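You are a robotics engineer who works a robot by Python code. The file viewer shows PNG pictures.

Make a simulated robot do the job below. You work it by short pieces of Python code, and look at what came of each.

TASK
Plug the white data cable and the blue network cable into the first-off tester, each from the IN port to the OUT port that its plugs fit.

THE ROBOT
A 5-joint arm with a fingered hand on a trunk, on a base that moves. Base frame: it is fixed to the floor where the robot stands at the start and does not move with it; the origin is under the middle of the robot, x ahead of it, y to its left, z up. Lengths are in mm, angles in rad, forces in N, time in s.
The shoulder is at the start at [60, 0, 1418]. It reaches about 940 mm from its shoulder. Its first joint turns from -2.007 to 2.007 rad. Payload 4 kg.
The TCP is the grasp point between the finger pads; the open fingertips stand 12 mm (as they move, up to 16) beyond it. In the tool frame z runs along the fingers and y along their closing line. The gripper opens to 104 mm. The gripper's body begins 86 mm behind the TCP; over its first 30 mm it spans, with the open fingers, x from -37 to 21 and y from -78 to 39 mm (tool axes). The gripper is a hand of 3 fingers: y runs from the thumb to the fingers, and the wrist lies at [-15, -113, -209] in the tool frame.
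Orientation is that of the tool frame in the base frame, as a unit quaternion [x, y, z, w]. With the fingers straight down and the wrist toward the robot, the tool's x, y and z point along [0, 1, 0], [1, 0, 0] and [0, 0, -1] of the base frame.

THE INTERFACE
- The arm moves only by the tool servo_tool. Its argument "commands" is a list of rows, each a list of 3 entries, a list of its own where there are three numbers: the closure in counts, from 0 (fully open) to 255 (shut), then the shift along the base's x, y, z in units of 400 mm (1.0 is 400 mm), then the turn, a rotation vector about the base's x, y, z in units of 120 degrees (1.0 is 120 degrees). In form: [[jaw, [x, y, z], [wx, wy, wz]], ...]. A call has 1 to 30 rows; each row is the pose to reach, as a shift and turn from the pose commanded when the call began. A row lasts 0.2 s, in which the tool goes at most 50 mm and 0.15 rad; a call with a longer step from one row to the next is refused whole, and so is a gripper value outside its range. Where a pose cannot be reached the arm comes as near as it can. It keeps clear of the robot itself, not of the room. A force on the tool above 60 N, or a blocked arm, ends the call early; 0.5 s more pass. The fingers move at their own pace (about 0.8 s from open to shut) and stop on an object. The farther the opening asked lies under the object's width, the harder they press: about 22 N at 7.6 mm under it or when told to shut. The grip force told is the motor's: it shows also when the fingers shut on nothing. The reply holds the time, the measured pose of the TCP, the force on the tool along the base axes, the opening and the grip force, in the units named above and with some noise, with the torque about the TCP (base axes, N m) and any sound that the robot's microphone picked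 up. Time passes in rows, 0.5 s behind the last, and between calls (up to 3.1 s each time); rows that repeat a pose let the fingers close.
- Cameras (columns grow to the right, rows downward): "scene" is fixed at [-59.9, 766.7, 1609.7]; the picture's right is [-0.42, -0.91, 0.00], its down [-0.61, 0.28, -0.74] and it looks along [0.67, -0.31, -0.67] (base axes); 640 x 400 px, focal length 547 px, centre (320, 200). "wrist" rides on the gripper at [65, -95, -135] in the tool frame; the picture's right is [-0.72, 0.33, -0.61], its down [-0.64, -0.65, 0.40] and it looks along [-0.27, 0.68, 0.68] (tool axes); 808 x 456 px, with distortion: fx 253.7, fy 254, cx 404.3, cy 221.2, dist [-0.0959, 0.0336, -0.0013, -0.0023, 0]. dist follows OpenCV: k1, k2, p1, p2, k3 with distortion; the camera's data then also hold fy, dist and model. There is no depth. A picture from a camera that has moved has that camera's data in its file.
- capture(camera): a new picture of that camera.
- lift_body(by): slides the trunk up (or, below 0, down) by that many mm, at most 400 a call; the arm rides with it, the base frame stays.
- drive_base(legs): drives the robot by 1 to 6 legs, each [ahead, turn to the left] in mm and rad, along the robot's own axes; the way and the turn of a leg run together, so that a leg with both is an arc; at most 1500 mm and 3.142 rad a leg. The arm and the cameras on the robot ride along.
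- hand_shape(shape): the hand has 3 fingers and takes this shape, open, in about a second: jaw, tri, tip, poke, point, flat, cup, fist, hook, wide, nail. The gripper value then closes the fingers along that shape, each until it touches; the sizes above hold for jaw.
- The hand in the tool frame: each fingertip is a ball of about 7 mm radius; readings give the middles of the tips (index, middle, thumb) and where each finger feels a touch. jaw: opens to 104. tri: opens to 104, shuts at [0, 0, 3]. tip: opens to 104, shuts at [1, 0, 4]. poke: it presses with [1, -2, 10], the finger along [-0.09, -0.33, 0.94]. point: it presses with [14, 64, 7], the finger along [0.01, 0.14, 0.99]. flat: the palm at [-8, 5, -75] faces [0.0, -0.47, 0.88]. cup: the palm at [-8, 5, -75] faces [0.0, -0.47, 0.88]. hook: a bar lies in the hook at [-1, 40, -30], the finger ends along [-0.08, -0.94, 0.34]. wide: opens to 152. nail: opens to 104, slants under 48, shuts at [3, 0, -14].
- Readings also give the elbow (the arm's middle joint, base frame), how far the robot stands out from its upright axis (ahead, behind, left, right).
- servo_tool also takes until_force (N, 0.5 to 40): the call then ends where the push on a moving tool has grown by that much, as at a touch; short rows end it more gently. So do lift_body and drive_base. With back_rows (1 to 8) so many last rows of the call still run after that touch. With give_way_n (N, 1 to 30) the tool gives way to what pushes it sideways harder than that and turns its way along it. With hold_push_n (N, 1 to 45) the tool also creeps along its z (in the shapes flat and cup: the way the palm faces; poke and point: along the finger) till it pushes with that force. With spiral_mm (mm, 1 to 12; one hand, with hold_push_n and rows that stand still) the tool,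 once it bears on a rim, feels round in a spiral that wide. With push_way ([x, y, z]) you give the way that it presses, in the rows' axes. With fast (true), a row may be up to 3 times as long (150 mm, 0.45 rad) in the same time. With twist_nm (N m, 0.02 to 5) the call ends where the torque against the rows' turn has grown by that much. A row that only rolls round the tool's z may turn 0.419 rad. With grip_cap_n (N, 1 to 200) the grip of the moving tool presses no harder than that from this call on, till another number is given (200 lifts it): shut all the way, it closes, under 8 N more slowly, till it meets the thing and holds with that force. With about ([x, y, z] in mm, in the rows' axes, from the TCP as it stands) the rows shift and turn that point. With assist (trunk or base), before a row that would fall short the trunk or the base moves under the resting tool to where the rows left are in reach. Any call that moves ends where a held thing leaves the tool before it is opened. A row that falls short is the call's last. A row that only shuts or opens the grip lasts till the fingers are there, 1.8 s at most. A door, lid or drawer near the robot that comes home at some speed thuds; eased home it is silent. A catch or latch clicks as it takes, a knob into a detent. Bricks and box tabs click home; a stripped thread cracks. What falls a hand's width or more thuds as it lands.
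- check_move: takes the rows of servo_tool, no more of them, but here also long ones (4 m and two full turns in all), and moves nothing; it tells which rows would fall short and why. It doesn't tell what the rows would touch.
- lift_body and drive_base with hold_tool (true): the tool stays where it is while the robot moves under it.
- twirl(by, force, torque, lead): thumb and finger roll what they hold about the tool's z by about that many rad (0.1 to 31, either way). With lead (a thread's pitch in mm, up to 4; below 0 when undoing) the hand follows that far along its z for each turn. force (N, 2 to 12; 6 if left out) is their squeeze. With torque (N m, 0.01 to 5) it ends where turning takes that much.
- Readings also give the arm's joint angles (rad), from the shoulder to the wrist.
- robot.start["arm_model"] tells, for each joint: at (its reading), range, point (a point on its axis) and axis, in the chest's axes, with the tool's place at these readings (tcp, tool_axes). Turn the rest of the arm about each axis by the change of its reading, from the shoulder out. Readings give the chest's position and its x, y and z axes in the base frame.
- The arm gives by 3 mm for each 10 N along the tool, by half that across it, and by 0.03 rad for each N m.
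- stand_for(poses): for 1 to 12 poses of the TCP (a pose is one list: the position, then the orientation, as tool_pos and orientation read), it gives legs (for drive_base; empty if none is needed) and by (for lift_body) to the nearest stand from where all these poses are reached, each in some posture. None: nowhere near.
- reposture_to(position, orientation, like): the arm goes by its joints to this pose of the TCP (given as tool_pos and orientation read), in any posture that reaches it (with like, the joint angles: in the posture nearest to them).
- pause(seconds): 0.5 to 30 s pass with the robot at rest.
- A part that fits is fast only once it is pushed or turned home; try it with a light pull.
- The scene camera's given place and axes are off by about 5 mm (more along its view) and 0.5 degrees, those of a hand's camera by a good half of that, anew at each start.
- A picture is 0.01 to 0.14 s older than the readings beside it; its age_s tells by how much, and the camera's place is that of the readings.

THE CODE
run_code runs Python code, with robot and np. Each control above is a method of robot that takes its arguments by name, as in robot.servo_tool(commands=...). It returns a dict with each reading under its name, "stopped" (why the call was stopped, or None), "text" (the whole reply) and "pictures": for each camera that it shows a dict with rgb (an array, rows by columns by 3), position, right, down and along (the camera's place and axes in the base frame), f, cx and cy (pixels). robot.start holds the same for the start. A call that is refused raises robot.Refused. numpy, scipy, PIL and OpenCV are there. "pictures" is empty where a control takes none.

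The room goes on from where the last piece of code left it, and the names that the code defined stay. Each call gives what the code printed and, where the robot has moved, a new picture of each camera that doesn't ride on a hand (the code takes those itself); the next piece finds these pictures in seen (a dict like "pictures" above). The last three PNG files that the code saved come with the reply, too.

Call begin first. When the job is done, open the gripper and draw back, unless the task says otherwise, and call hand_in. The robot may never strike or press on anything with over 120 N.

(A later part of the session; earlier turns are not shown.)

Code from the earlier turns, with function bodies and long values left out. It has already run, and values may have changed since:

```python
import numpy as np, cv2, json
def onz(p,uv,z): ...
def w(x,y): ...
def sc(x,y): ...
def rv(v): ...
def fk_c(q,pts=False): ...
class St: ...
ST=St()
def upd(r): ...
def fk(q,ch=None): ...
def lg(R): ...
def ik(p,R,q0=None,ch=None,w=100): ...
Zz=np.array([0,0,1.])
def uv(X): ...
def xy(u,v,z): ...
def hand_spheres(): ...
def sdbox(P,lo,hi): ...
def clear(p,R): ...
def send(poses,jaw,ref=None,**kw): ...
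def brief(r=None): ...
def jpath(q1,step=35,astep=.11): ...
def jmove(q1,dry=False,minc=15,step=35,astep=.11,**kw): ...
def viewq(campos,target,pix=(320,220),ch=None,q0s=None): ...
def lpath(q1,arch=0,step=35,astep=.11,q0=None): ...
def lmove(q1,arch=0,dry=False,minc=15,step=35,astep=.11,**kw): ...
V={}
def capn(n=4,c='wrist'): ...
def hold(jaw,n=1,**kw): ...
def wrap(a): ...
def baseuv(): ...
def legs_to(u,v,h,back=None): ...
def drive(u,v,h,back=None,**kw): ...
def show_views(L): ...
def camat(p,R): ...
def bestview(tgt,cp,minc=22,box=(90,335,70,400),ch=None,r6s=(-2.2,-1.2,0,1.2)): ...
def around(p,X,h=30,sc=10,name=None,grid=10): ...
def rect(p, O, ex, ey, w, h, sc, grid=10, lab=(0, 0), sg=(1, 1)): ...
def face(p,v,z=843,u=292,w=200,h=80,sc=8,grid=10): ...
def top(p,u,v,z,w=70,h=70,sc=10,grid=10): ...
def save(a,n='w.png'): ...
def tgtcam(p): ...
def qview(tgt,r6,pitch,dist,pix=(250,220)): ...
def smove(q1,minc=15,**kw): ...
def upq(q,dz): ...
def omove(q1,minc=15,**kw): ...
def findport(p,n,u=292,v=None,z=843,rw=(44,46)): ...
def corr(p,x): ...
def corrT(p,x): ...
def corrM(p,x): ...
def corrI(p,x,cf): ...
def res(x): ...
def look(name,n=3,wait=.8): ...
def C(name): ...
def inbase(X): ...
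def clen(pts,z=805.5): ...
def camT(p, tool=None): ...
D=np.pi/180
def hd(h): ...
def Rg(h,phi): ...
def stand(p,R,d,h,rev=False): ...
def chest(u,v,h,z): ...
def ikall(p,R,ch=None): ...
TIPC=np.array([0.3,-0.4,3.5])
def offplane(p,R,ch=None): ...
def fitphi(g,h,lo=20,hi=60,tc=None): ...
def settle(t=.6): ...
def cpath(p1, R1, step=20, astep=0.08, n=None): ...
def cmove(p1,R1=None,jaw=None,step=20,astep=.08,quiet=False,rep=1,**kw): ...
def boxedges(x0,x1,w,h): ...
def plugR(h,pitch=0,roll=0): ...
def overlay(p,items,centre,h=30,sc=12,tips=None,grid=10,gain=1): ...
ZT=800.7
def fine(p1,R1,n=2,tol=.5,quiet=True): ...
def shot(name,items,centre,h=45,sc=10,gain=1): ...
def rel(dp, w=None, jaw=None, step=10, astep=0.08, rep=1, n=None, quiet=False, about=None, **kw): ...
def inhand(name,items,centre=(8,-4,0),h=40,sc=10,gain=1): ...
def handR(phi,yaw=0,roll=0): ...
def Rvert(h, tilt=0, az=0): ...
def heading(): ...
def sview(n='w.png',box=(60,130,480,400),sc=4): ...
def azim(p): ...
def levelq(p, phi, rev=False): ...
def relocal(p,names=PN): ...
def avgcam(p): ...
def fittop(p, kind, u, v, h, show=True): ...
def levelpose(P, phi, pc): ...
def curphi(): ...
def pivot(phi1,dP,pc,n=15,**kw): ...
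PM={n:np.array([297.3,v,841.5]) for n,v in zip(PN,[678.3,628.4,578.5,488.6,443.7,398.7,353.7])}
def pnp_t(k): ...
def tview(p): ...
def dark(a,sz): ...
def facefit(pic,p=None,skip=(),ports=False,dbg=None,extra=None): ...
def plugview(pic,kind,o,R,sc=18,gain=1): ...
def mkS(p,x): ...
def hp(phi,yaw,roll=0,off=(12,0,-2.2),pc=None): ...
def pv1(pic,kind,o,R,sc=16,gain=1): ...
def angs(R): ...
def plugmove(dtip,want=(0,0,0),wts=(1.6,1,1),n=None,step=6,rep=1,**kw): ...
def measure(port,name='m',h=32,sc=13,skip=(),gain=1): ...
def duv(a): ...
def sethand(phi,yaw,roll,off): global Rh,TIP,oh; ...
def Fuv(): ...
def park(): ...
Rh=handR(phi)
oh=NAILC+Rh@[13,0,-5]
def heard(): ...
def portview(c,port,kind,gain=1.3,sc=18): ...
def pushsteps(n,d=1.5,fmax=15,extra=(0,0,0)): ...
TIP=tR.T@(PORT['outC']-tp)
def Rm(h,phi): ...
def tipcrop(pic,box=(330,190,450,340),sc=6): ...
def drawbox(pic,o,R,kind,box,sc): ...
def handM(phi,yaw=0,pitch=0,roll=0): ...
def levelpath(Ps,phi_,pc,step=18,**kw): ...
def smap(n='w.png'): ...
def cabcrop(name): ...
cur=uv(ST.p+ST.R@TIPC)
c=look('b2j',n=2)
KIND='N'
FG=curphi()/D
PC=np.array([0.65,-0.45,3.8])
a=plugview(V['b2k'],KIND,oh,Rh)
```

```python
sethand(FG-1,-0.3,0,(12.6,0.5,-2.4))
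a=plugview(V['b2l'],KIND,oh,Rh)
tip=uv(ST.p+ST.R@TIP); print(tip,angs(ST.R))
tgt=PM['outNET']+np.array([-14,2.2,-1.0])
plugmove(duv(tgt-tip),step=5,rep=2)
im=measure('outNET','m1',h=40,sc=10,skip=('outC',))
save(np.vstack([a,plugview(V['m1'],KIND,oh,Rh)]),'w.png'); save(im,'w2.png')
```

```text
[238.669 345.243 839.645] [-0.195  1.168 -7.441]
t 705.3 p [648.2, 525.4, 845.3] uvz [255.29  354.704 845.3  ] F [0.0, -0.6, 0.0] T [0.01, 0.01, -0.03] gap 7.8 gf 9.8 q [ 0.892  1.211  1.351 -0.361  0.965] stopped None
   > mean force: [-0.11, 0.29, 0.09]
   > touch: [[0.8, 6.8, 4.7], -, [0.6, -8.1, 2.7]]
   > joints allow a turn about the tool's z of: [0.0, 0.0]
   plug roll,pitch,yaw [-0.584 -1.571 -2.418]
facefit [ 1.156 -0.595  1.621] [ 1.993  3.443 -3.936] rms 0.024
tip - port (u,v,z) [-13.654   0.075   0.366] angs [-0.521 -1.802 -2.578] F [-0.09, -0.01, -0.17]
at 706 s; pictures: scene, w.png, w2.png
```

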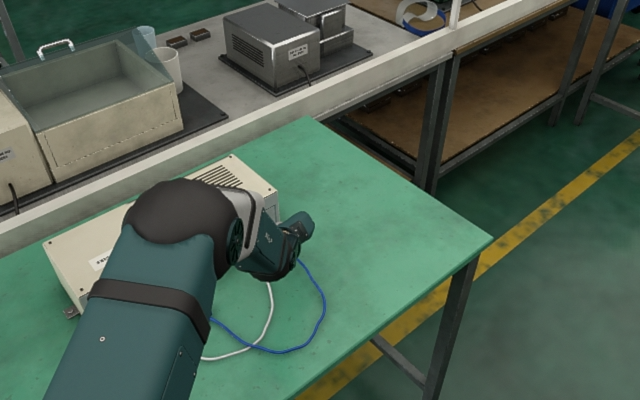

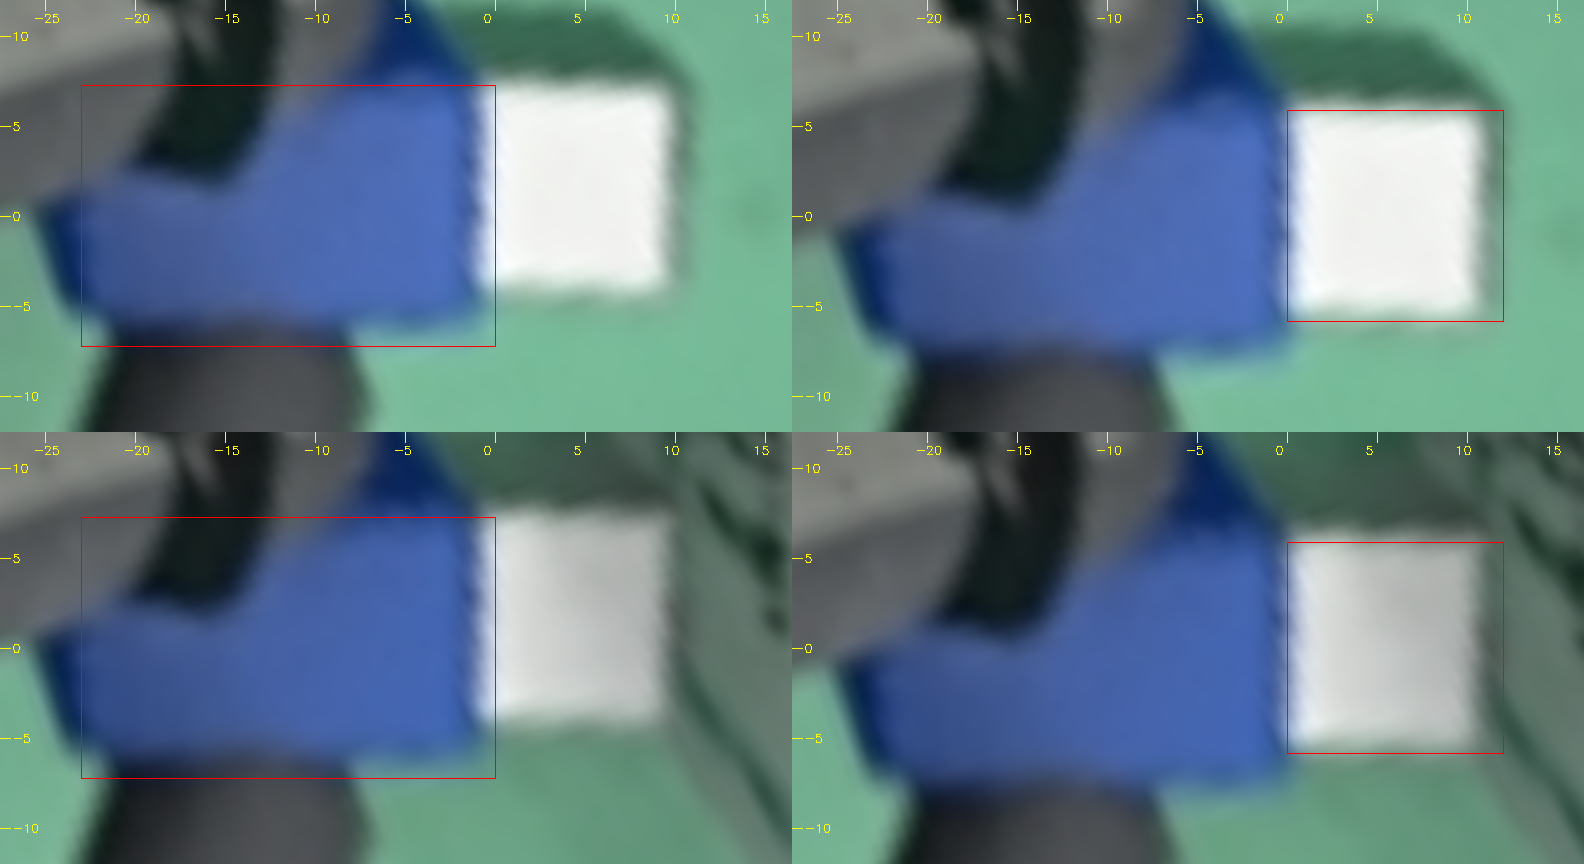

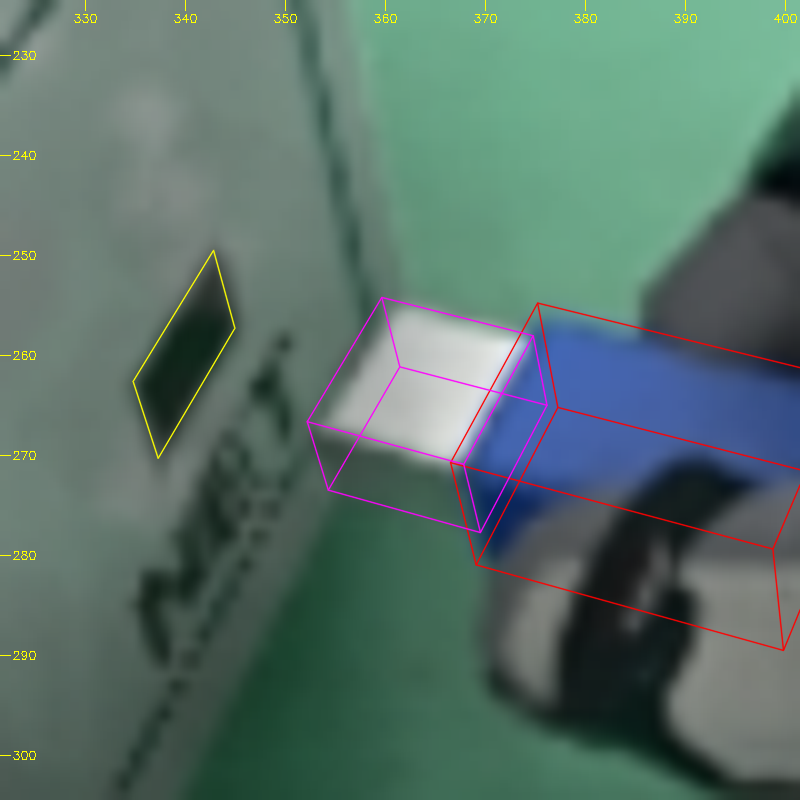

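```python
sethand(FG-1,-0.3,0,(12.2,0.7,-2.8))
tp,tR=ST.c['tool']; e=uv(tp+tR@TIP)-PM['outNET']; print(e)
plugmove(duv(np.array([-3.5,0,0])-e),step=3,rep=2)
im=measure('outNET','m2',h=32,sc=13,skip=('outC',),gain=1.2)
save(plugview(V['m2'],KIND,oh,Rh),'w.png'); save(im,'w2.png')
```

```text
[-14.057   0.289  -0.024]
t 707.4 p [658.2, 529.7, 846.8] uvz [266.079 356.149 846.8  ] F [0.0, 0.4, 1.5] T [0.01, 0.02, -0.01] gap 7.8 gf 10.0 q [ 0.881  1.225  1.316 -0.339  0.979] stopped None
   > mean force: [0.0, -0.26, -0.25]
   > touch: [[1.4, 7.3, 4.1], -, [1.1, -8.1, 2.1]]
   > joints allow a turn about the tool's z of: [0.0, 0.0]
   plug roll,pitch,yaw [-0.21  -1.155 -2.253]
facefit [ 1.483 -1.822  0.684] [ 2.342  2.59  -2.455] rms 0.026
tip - port (u,v,z) [-3.658  0.074  0.527] angs [-0.073 -1.358 -2.419] F [0.16, 0.02, 0.34]
at 708 s; pictures: scene, w.png, w2.png
```

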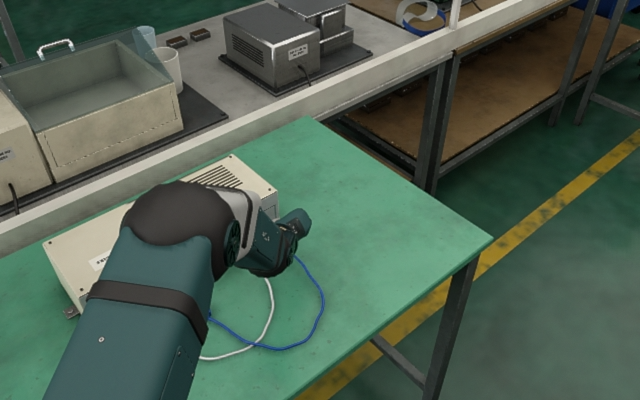

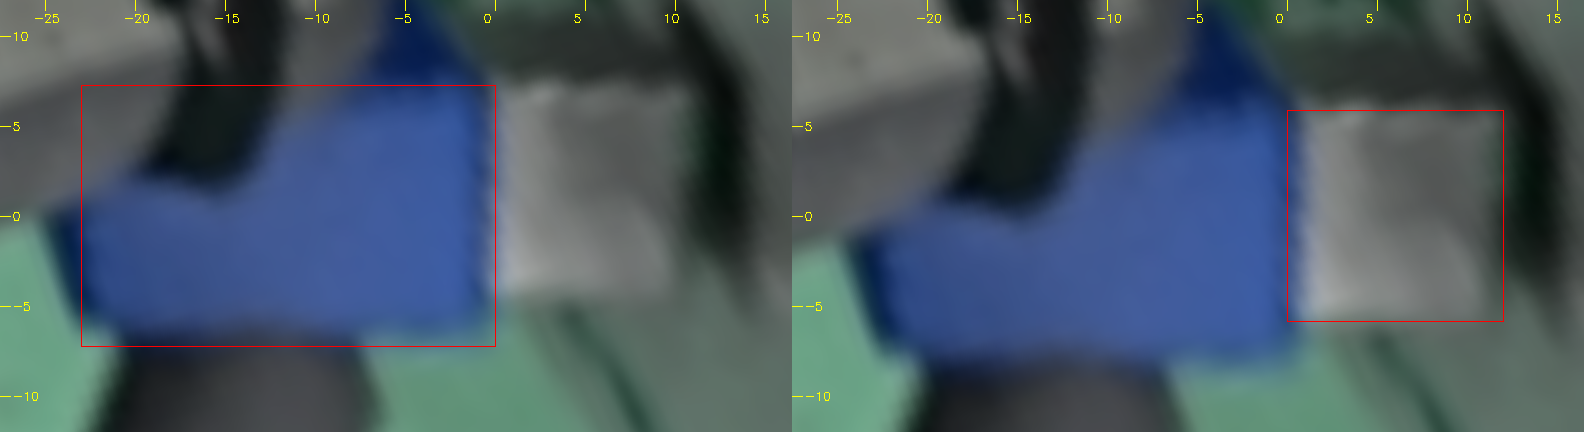

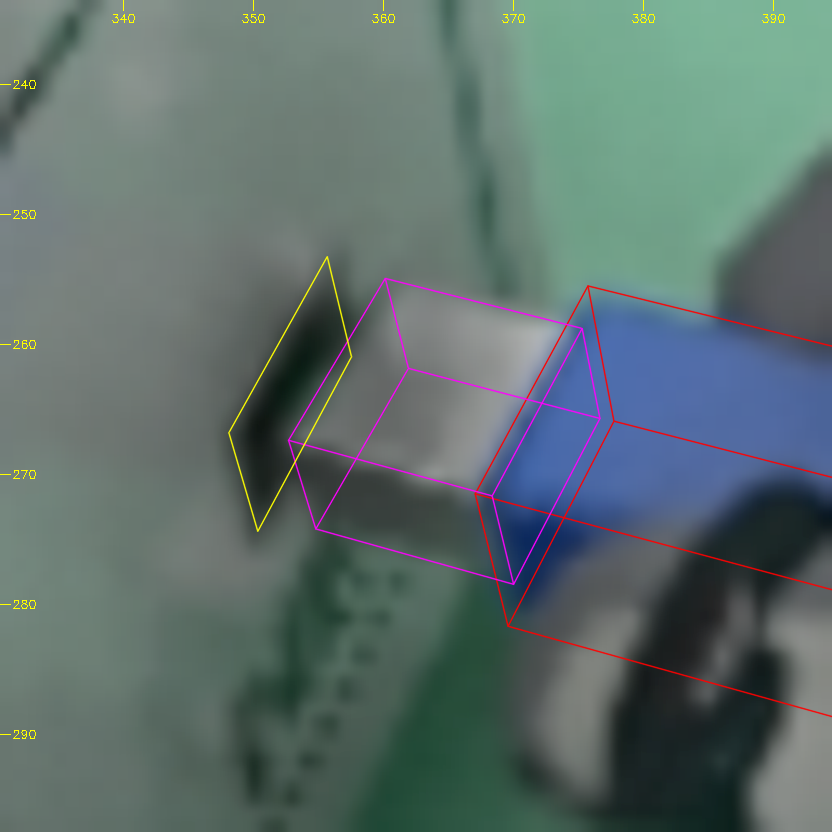

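```python
p0=uv(ST.p+ST.R@TIP)
rel(duv([9,0,-0.3]),about=TIP,step=.4,until_force=2.5)
print('moved',uv(ST.p+ST.R@TIP)-p0)
im=measure('outNET','m3',h=32,sc=13,skip=('outC',),gain=1.2); print(Fuv())
save(plugview(V['m3'],KIND,oh,Rh),'w.png'); save(im,'w2.png')
```

```text
t 712.3 p [664.2, 531.1, 845.4] uvz [272.235 355.879 845.4  ] F [-0.7, 0.4, 0.8] T [0.03, -0.02, -0.01] gap 9.0 gf 13.2 q [ 0.876  1.237  1.29  -0.326  0.983] stopped stopped in row 18: the force on the tool changed by as much as was asked; the commanded pose now lies on the row's line, as far along as the tool got
   > touch: [[0.3, 7.5, 3.7], -, [0.5, -7.4, 3.1]]
   > joints allow a turn about the tool's z of: [0.0, 0.0]
   > stopped in row 18: the force on the tool changed by as much as was asked; the commanded pose now lies on the row's line, as far along as the tool got
moved [ 6.091 -0.065 -1.476]
facefit [-0.016 -2.154  0.822] [ 1.565  3.663 -2.509] rms 0.029
tip - port (u,v,z) [ 2.474 -0.41  -0.919] angs [ 0.017 -1.269 -2.195] F [-0.02, 0.27, 0.17]
[0.054 0.265 0.17 ]
at 713 s; pictures: scene, w.png, w2.png
```

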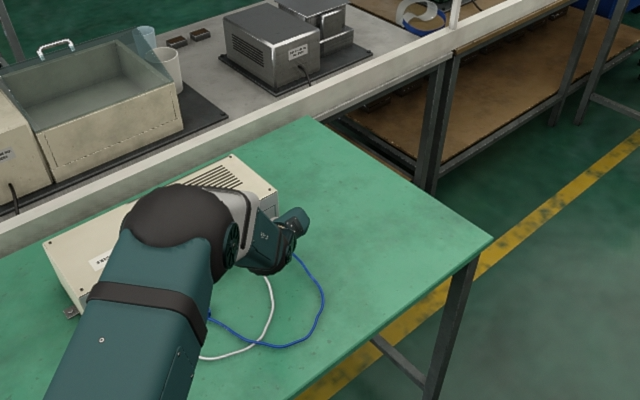

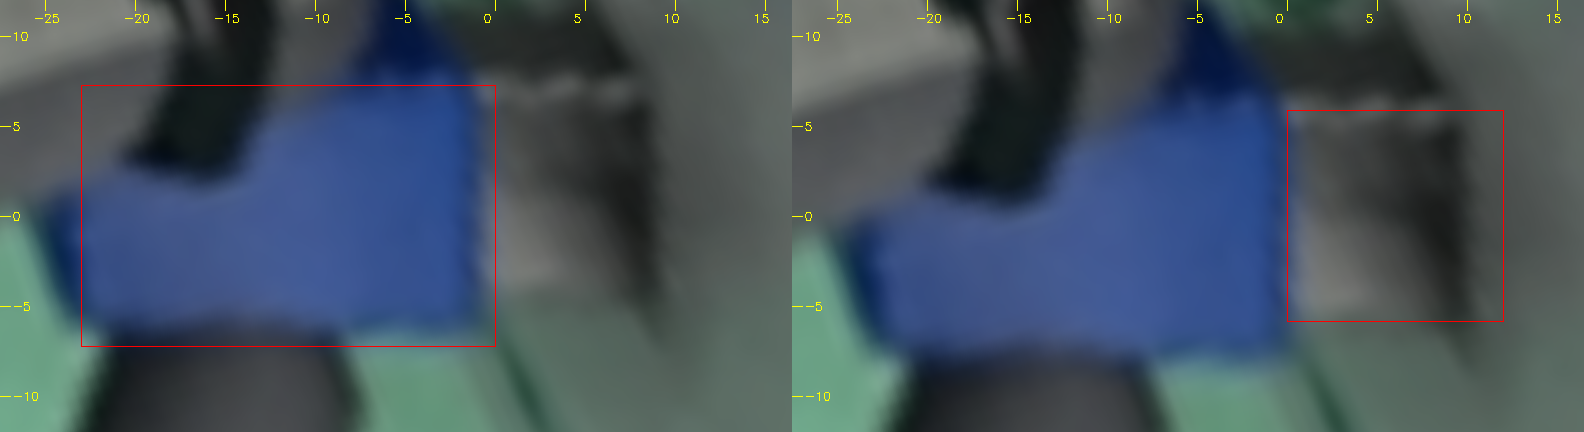

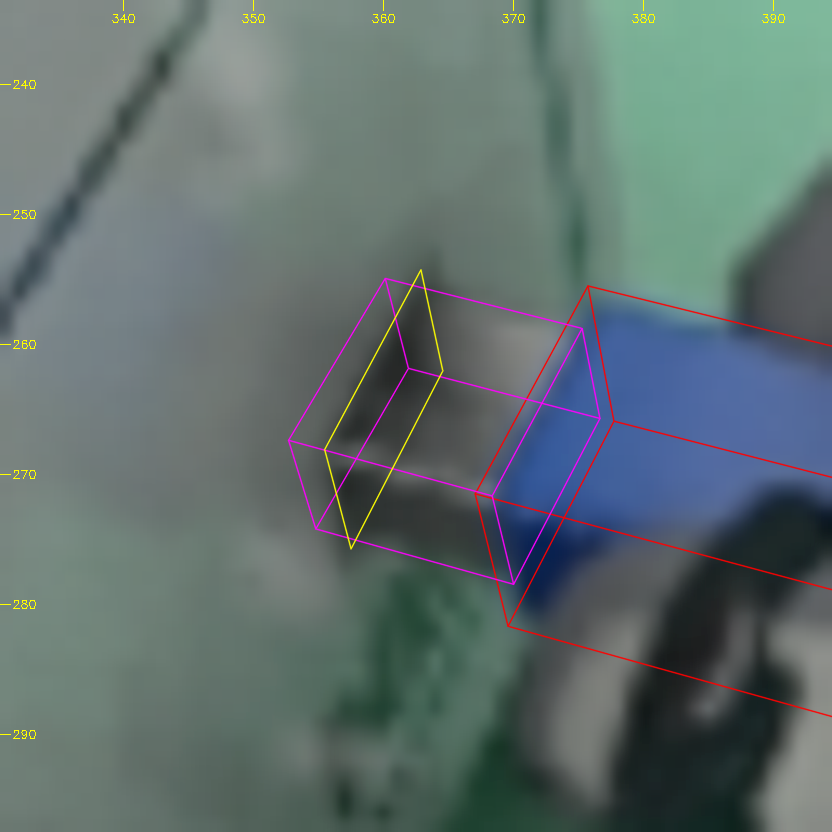

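```python
pushsteps(4,1.5,14,extra=(0,0,0.1))
im=measure('outNET','m4',h=32,sc=13,skip=('outC',),gain=1.2); print(Fuv())
save(np.vstack([plugview(V['m4'],KIND,oh,Rh),portview(ST.c,'outNET','N')[:,:1584]]),'w.png'); save(im,'w2.png')
```

```text
[-2.436 -0.356 -0.25 ] [272.643 354.    847.4  ] 16.4 8.6 [[2.2, 8.3, 3.4], None, [1.3, -6.8, 3.5]] [-0.04, 0.02, -0.01] None None
[-4.138  0.203  0.68 ] [274.734 355.906 846.6  ] 21.9 9.1 [[0.6, 6.4, 3.7], None, [0.2, -8.1, 3.7]] [-0.03, 0.02, 0.03] None None
[-4.553 -0.314  0.17 ] [274.815 356.195 846.8  ] 21.7 9.1 [[1.4, 6.8, 4.4], None, [0.9, -8.2, 3.7]] [-0.02, -0.01, -0.02] None None
[-5.111  0.995 -0.14 ] [277.2   354.697 846.2  ] 22.0 9.1 [[1.3, 7.3, 3.8], None, [-0.7, -8.3, 2.4]] [-0.03, 0.0, 0.02] None None
facefit [ 0.817 -1.574  1.562] [ 3.206  3.914 -3.934] rms 0.029
tip - port (u,v,z) [ 7.241 -0.776  0.252] angs [ 0.164 -1.262 -2.003] F [-4.74, -0.75, -0.3]
[-4.767  0.556 -0.3  ]
at 720 s; pictures: scene, w.png, w2.png
```

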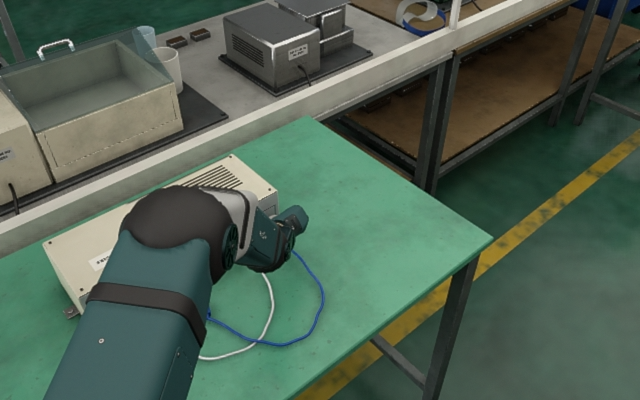

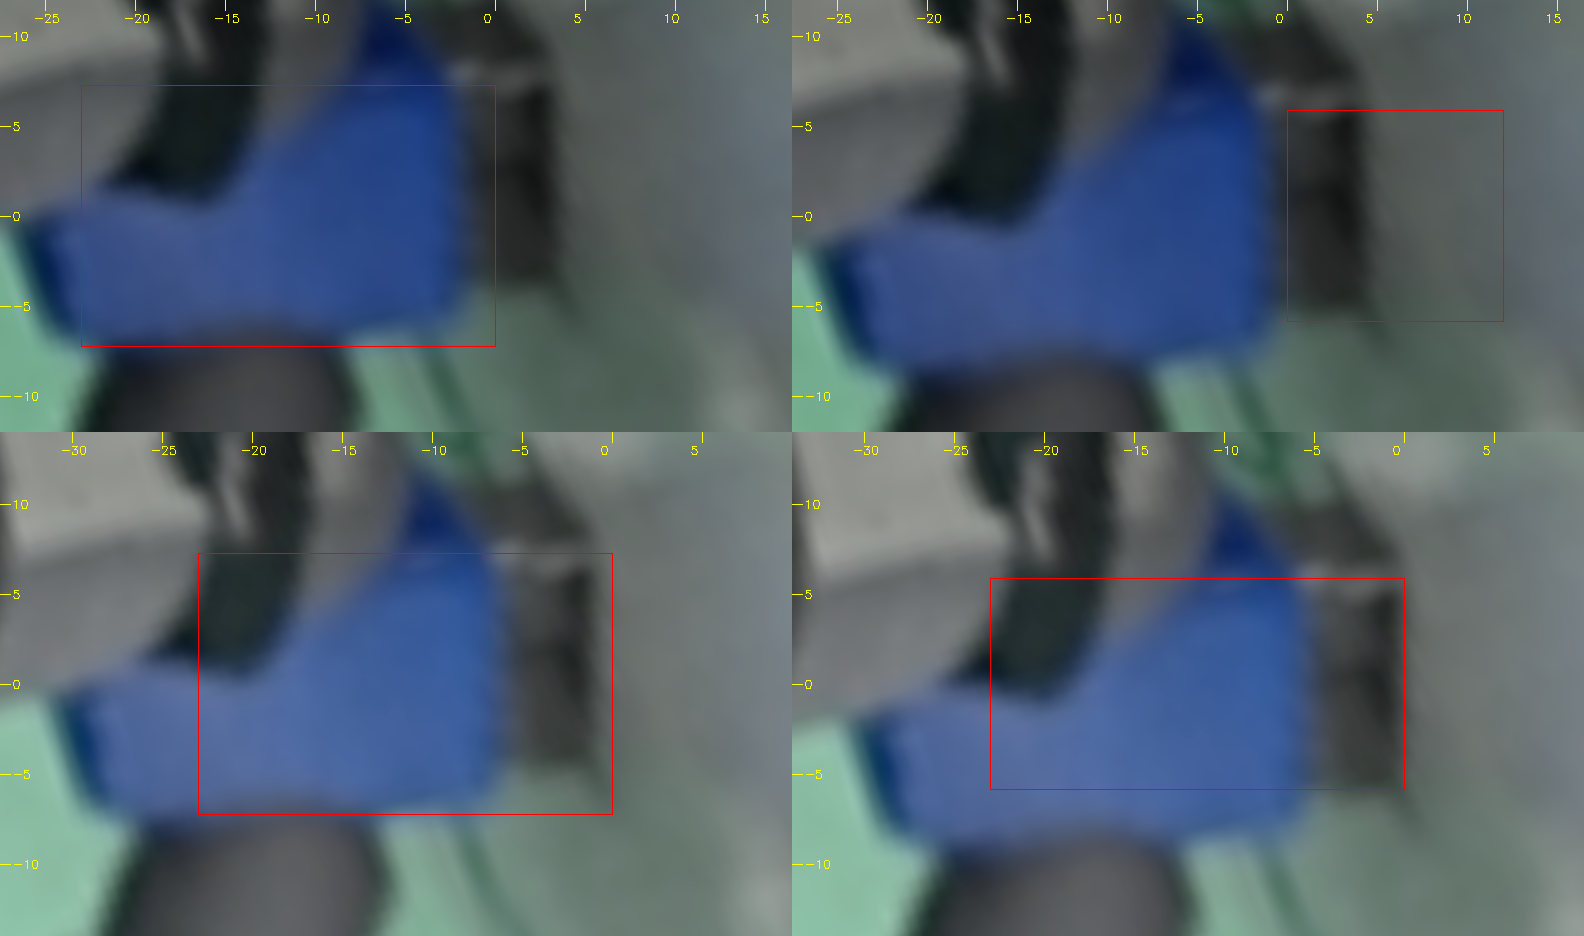

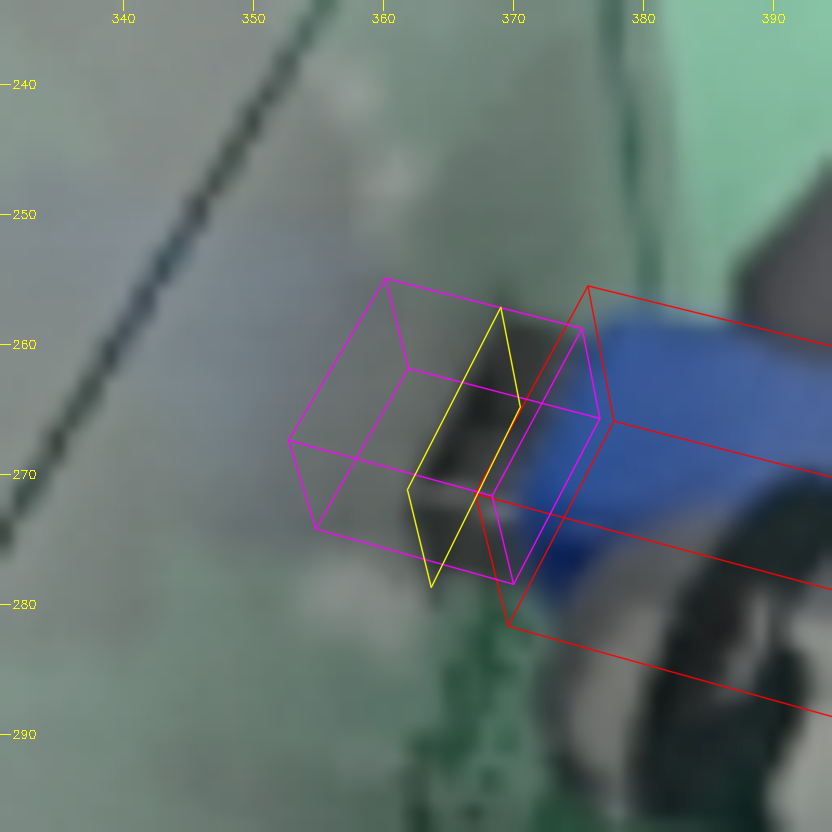

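```python
pushsteps(7,1.6,17,extra=(0,0.1,0))
im=measure('outNET','m5',h=32,sc=13,skip=('outC',),gain=1.2); print(Fuv()); heard()
save(portview(ST.c,'outNET','N'),'w.png'); save(im,'w2.png')
```

```text
[-7.411 -0.023  0.07 ] [278.062 355.182 846.5  ] 21.6 9.1 [[1.8, 7.3, 3.6], None, [-0.4, -8.4, 2.9]] [-0.01, 0.0, -0.02] None None
[-8.907  0.012  0.53 ] [277.142 355.232 845.   ] 21.9 8.8 [[0.8, 6.5, 4.4], None, [0.1, -8.0, 2.8]] [0.01, 0.04, 0.0] None None
[-10.179   0.399  -0.76 ] [277.65  355.194 845.3  ] 22.4 9.0 [[0.7, 7.1, 4.3], None, [-0.4, -7.7, 3.1]] [-0.02, 0.04, -0.01] None None
[-12.265  -0.969  -0.67 ] [279.214 355.587 846.2  ] 22.0 8.9 [[1.4, 7.5, 4.8], None, [0.0, -6.7, 3.3]] [0.0, 0.06, -0.04] None None
[-14.372  -1.334  -0.22 ] [279.734 355.96  846.1  ] 22.0 8.9 [[1.0, 7.6, 4.1], None, [-0.2, -8.5, 1.4]] [-0.01, 0.03, 0.01] None None
[-12.186  -0.576  -0.4  ] [282.619 355.879 846.8  ] 21.7 8.5 [[0.9, 7.2, 4.3], None, [1.1, -9.0, 2.7]] [-0.03, 0.01, 0.0] snap None
facefit [ 2.061 -2.032  1.236] [ 2.849  3.019 -2.216] rms 0.029
tip - port (u,v,z) [13.931 -0.098 -0.179] angs [ 0.33  -1.231 -1.593] F [-11.46, -4.29, -0.6]
[-12.192  -1.041  -0.6  ]
[(150, 'clock: 254.4', 'heard: thud'), (214, 'clock: 364.9', 'heard: snap'), (309, 'clock: 496.5', 'heard: snap'), (435, 'clock: 728.4', 'heard: snap')]
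at 729 s; pictures: scene, w.png, w2.png
```

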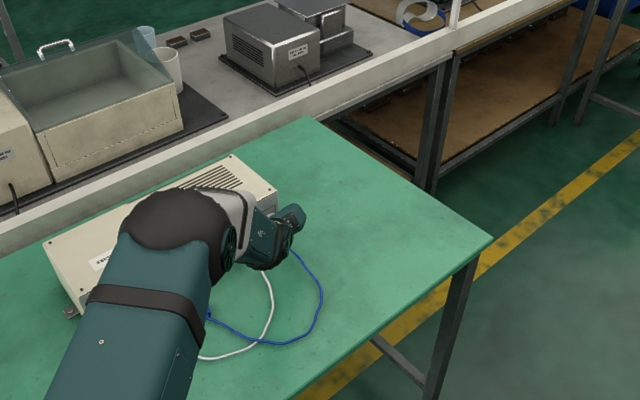

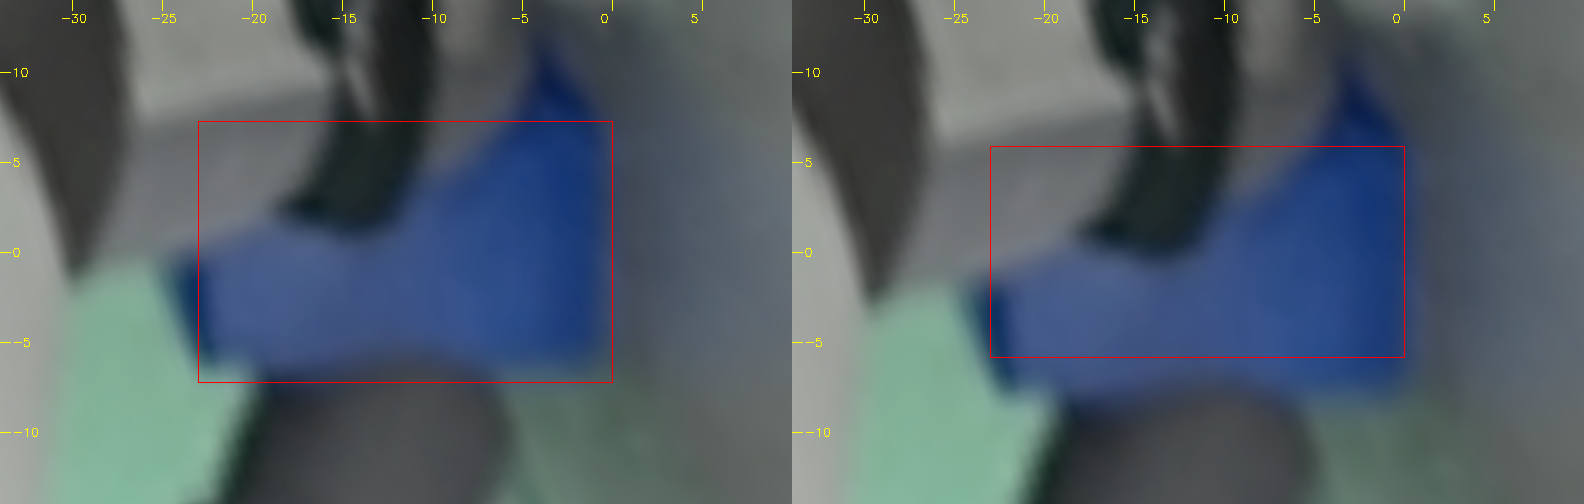

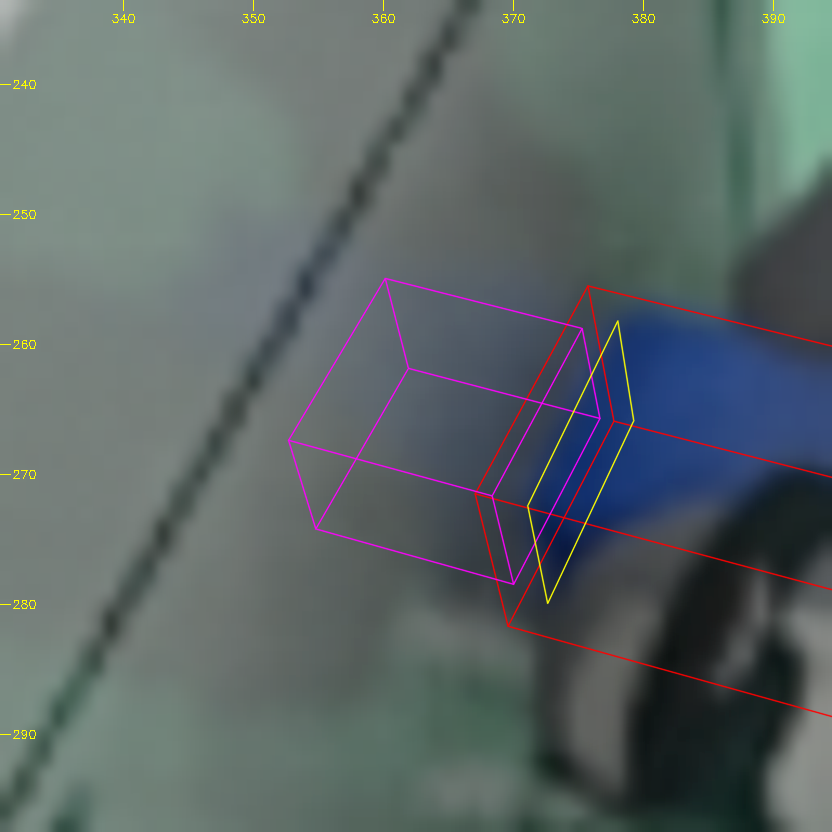

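```python
pushsteps(2,1.0,15)
look('m6',n=2); a=portview(facefit(V['m6'],skip=('outC','outNET')),'outNET','N')
for i in range(12):
    F=Fuv()
    if F[0]>2.2: break
    d=-np.clip((3.0-F[0])*.25,.5,2)
    rel(duv([d,np.clip(F[1]*.12,-.3,.3),np.clip(F[2]*.12,-.3,.3)]),about=TIP,step=.5,rep=3,quiet=True)
    print(Fuv(),uv(ST.p),ST.r['finger_force'],ST.r.get('heard'))
look('m7',n=2); b=portview(facefit(V['m7'],skip=('outC','outNET')),'outNET','N'); print(Fuv())
save(np.vstack([a,b]),'w.png')
```

```text
[-13.098  -0.902   0.28 ] [282.881 355.702 846.6  ] 21.7 8.5 [[1.3, 6.1, 3.4], None, [1.0, -7.9, 3.3]] [-0.04, 0.03, 0.02] None None
[-13.805  -1.015   0.23 ] [283.074 355.648 846.5  ] 21.8 8.5 [[0.9, 7.1, 4.2], None, [0.0, -8.1, 2.9]] [0.03, 0.04, -0.03] None None
facefit [ 2.153 -1.995  1.306] [ 2.709  3.871 -2.465] rms 0.03
[-11.764  -0.143   0.18 ] [282.923 355.483 846.5  ] 22.2 None
[-9.061  0.647  0.15 ] [282.511 355.494 846.5  ] 22.2 None
[-4.778 -0.708  0.22 ] [281.421 353.826 845.5  ] 22.7 None
[ 0.591 -0.3   -2.03 ] [281.017 354.978 845.8  ] 22.2 None
[ 1.872  0.047 -0.51 ] [280.728 355.059 845.5  ] 21.9 None
[ 2.594 -0.342  0.37 ] [280.659 355.182 845.3  ] 21.7 None
facefit [ 0.832 -1.56   0.775] [ 3.333  2.917 -2.752] rms 0.03
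[ 2.925 -0.31   0.58 ]
at 742 s; pictures: scene, w.png
```

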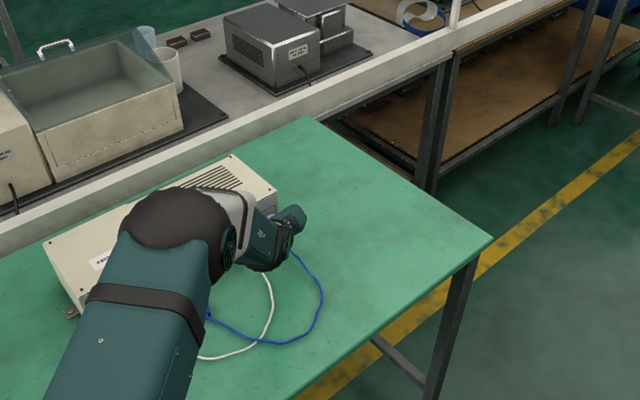

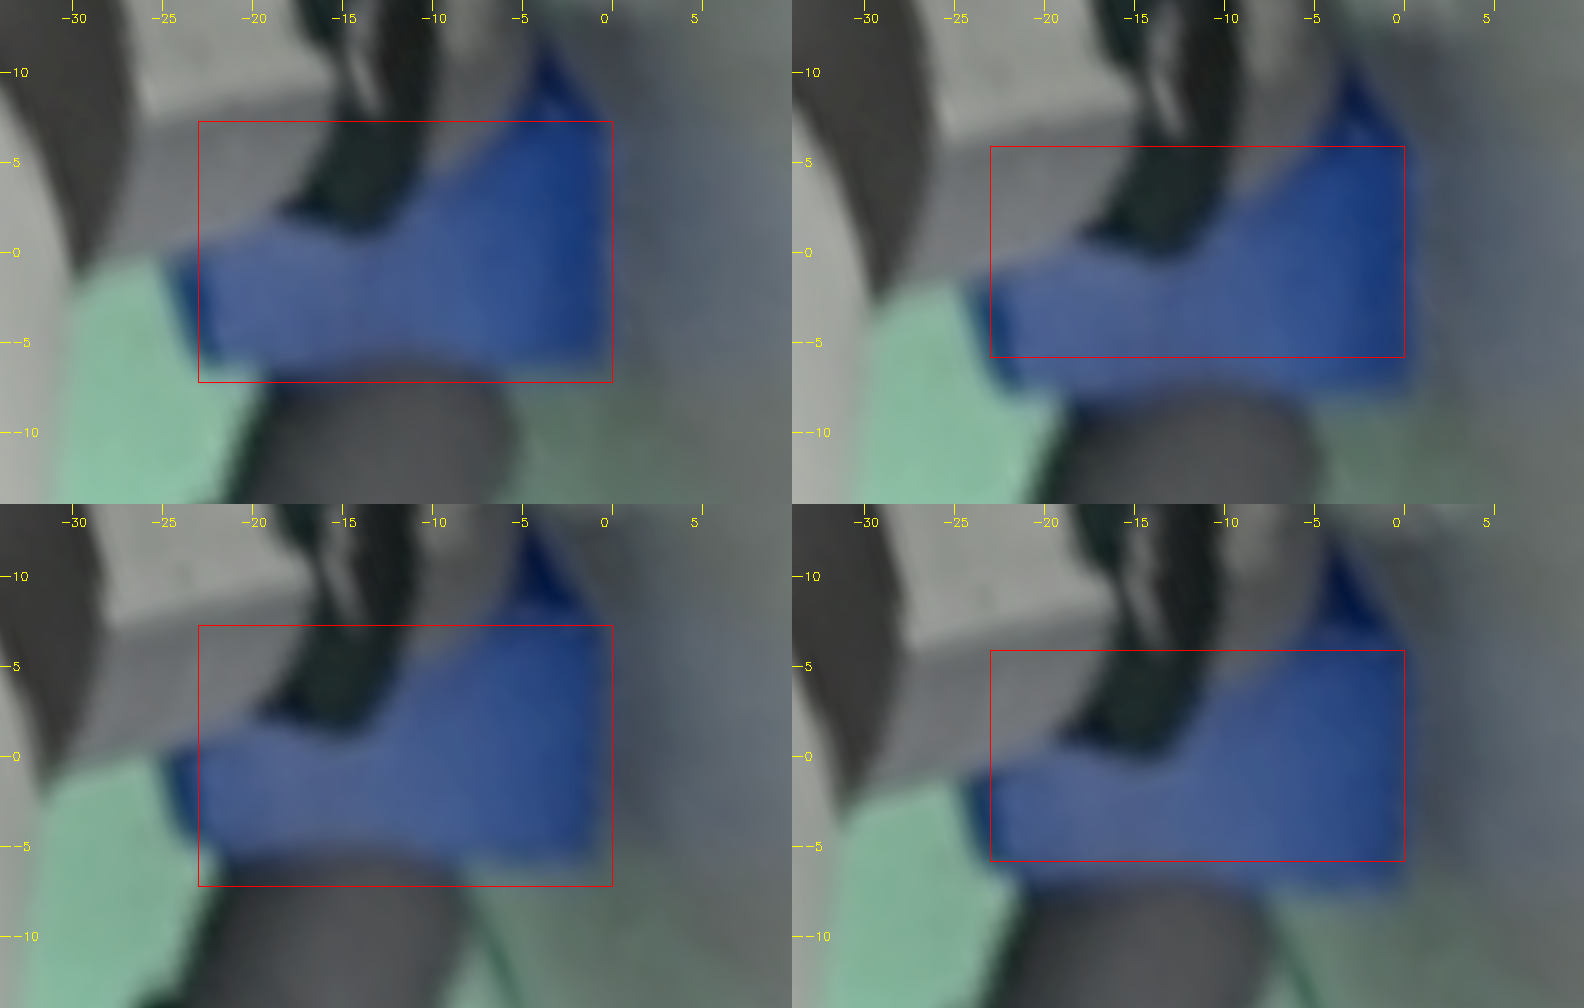

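```python
rel(duv([1.6,0,0]),about=TIP,step=.5,rep=3,quiet=True); print(Fuv())
hold(255,2,grip_cap_n=4)
hold(205,2); brief()
rel(duv([-8,0,22]),about=TIP,step=3,until_force=4)
rel(duv([-32,10,38]),about=TIP,step=8,until_force=4)
c=look('m8'); save(c['rgb'],'raw.png')
cc=facefit(V['m8'],skip=('outC','outNET'))
save(np.vstack([portview(cc,'outNET','N',sc=14),portview(cc,'outC','C',sc=14)]),'w.png')
```

```text
[ 1.15  -0.602  0.88 ]
t 746.0 p [673.2, 532.3, 845.5] uvz [281.225 354.608 845.5  ] F [0.3, -0.3, 0.0] T [0.01, 0.02, -0.01] gap 17.3 gf 0.1 q [ 0.866  1.255  1.248 -0.3    0.986] stopped None
   > mean force: [-0.17, -0.2, 0.45]
   > joints allow a turn about the tool's z of: [0.0, 0.0]
t 748.2 p [667.6, 530.5, 867.1] uvz [275.347 354.385 867.1  ] F [0.4, -0.8, 0.4] T [0.02, -0.01, 0.01] gap 17.4 gf 0.1 q [ 0.873  1.192  1.307 -0.297  0.981] stopped None
   > joints allow a turn about the tool's z of: [0.0, 0.0]
t 750.6 p [631.3, 530.1, 907.2] uvz [240.283 363.787 907.2  ] F [0.2, -0.2, -0.3] T [0.0, 0.0, -0.03] gap 17.4 gf 0.1 q [ 0.899  1.033  1.515 -0.351  0.967] stopped None
   > joints allow a turn about the tool's z of: [0.0, 0.0]
facefit [ 1.682 -1.181 -0.254] [ 0.654  2.225 -2.587] rms 0.024
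at 751 s; pictures: scene, raw.png, w.png
```

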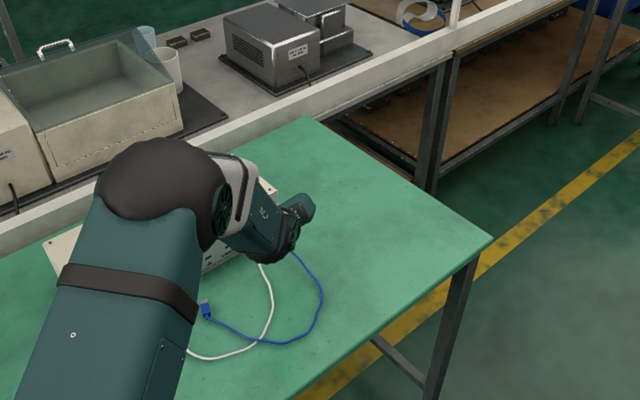

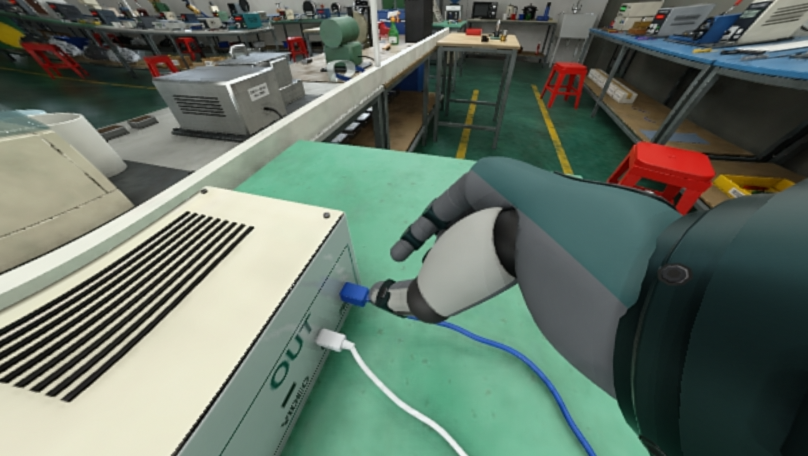

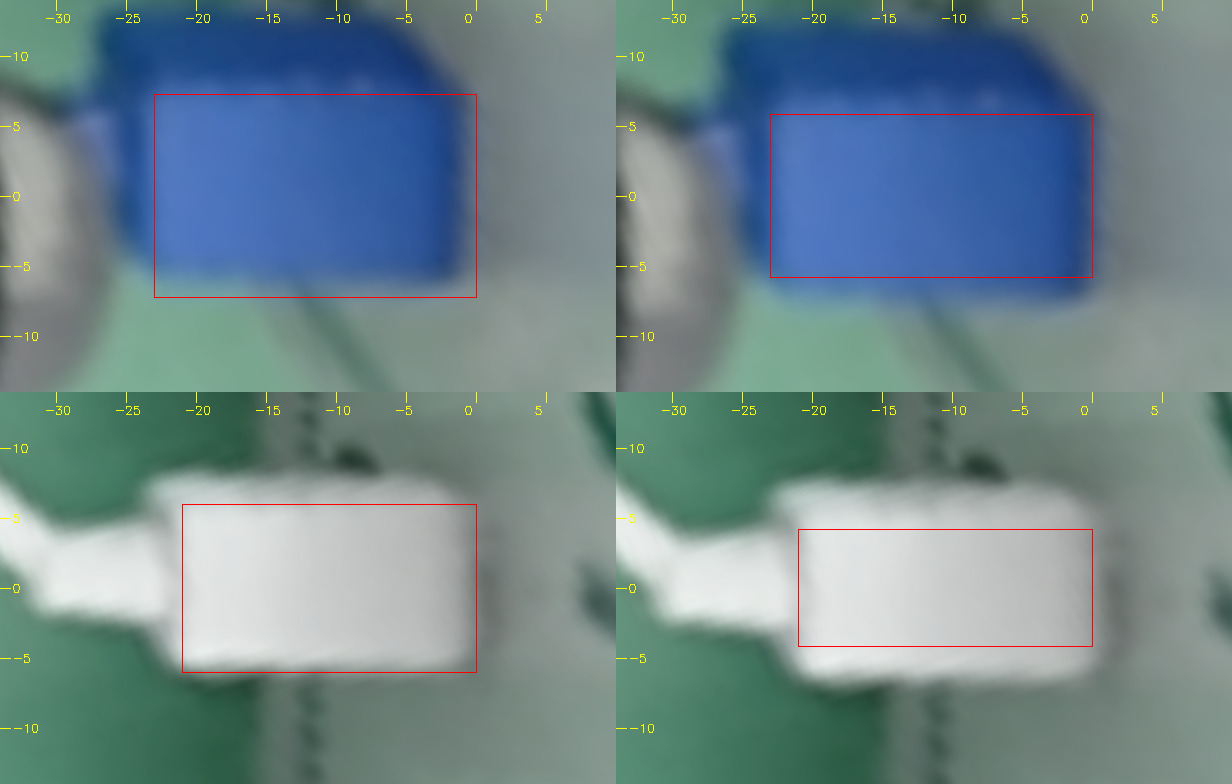

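```python
rel(duv([-30,20,45]),about=TIP,step=15,jaw=187,quiet=True)
levelpath([xy(190,590,930)],curphi(),TIPC,step=25)
c=look('b1y'); save(c['rgb'],'raw.png')
o1,h1=fittop(c,'N',238,540,-13*D)
save(np.hstack([top(c,228,542,ZT+12,70,70,10),top(c,200,560,ZT+3,280,280,2.5,20)]),'w.png')
```

```text
t 755.0 p [519.5, 734.4, 932.3] uvz [187.707 590.665 932.3  ] F [0.4, -0.3, 0.1] T [-0.03, -0.02, 0.0] gap 22.5 gf 0.1 q [ 0.712  0.693  2.262 -0.744  0.976] stopped None
   > joints allow a turn about the tool's z of: [0.0, 0.0]
   heading 7.845548886930402 pinch [190.179 591.412 929.885]
fit N [237.938 539.938 806.7  ] -13.0
at 756 s; pictures: scene, raw.png, w.png
```

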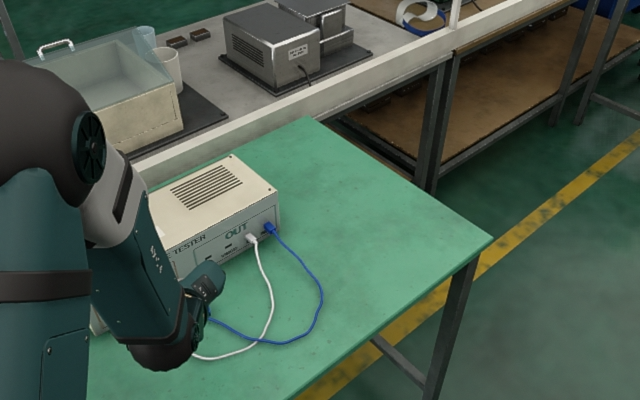

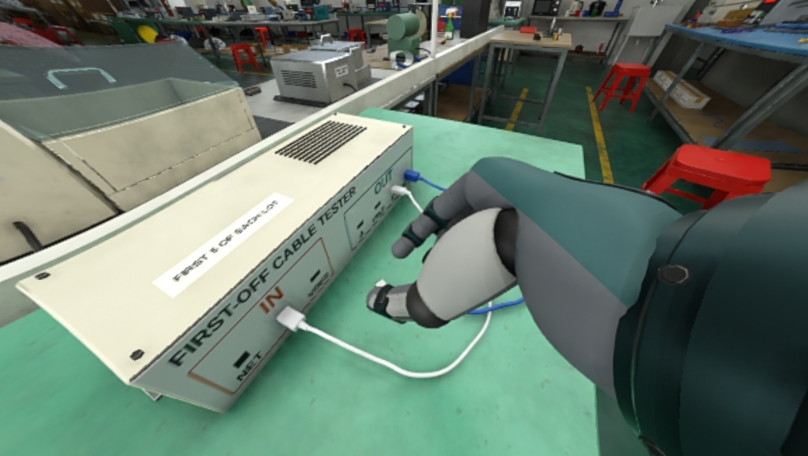

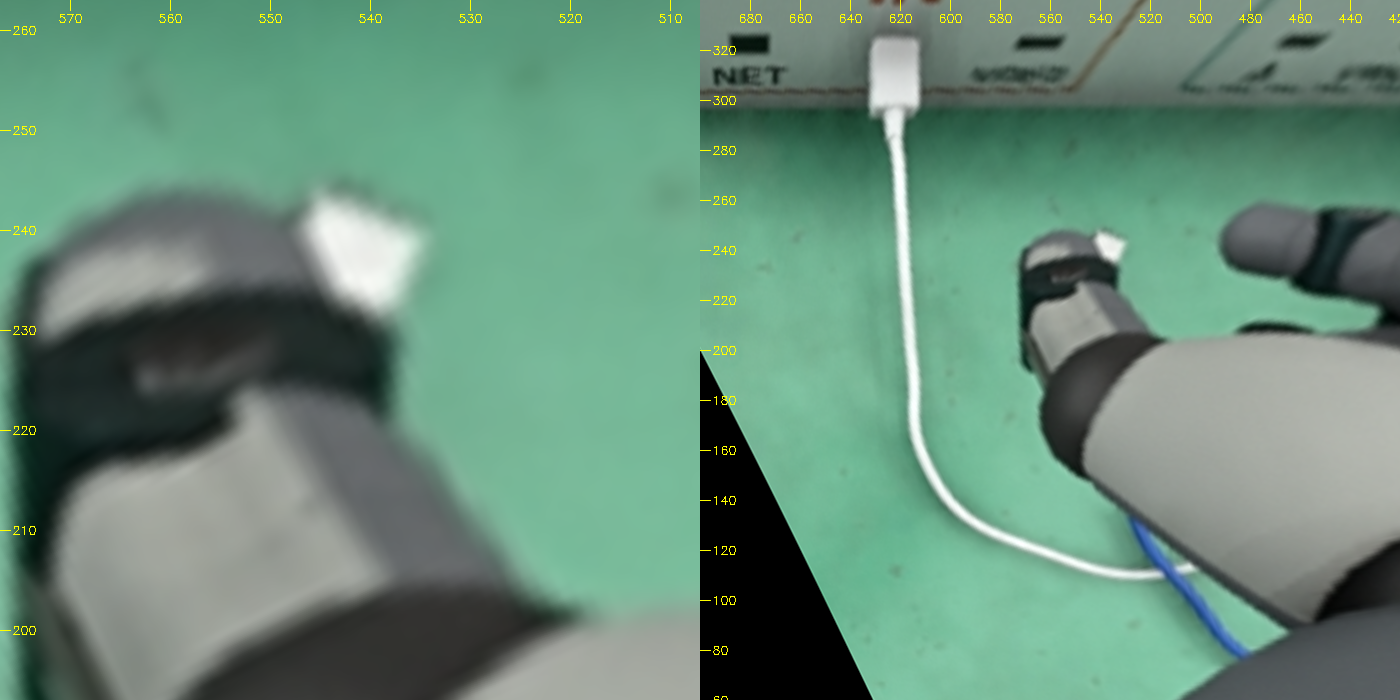

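```python
levelpath([xy(195,600,885)],curphi(),TIPC,step=15)
c=look('b1z')
o1,h1=fittop(c,'N',231,544,-20*D)
save(np.hstack([top(c,222,545,ZT+12,70,70,10),top(c,200,560,ZT+3,280,280,2.5,20)]),'w.png')
```

```text
t 756.8 p [520.1, 744.6, 887.4] uvz [191.035 600.325 887.4  ] F [-1.1, 0.1, -0.6] T [0.03, 0.0, -0.02] gap 22.5 gf 0.2 q [ 0.693  0.829  2.224 -0.841  0.976] stopped None
   > joints allow a turn about the tool's z of: [0.0, 0.0]
   heading 8.879226669308428 pinch [193.491 601.119 884.983]
fit N [231.003 545.752 806.7  ] -18.567912977197214
at 758 s; pictures: scene, w.png
```

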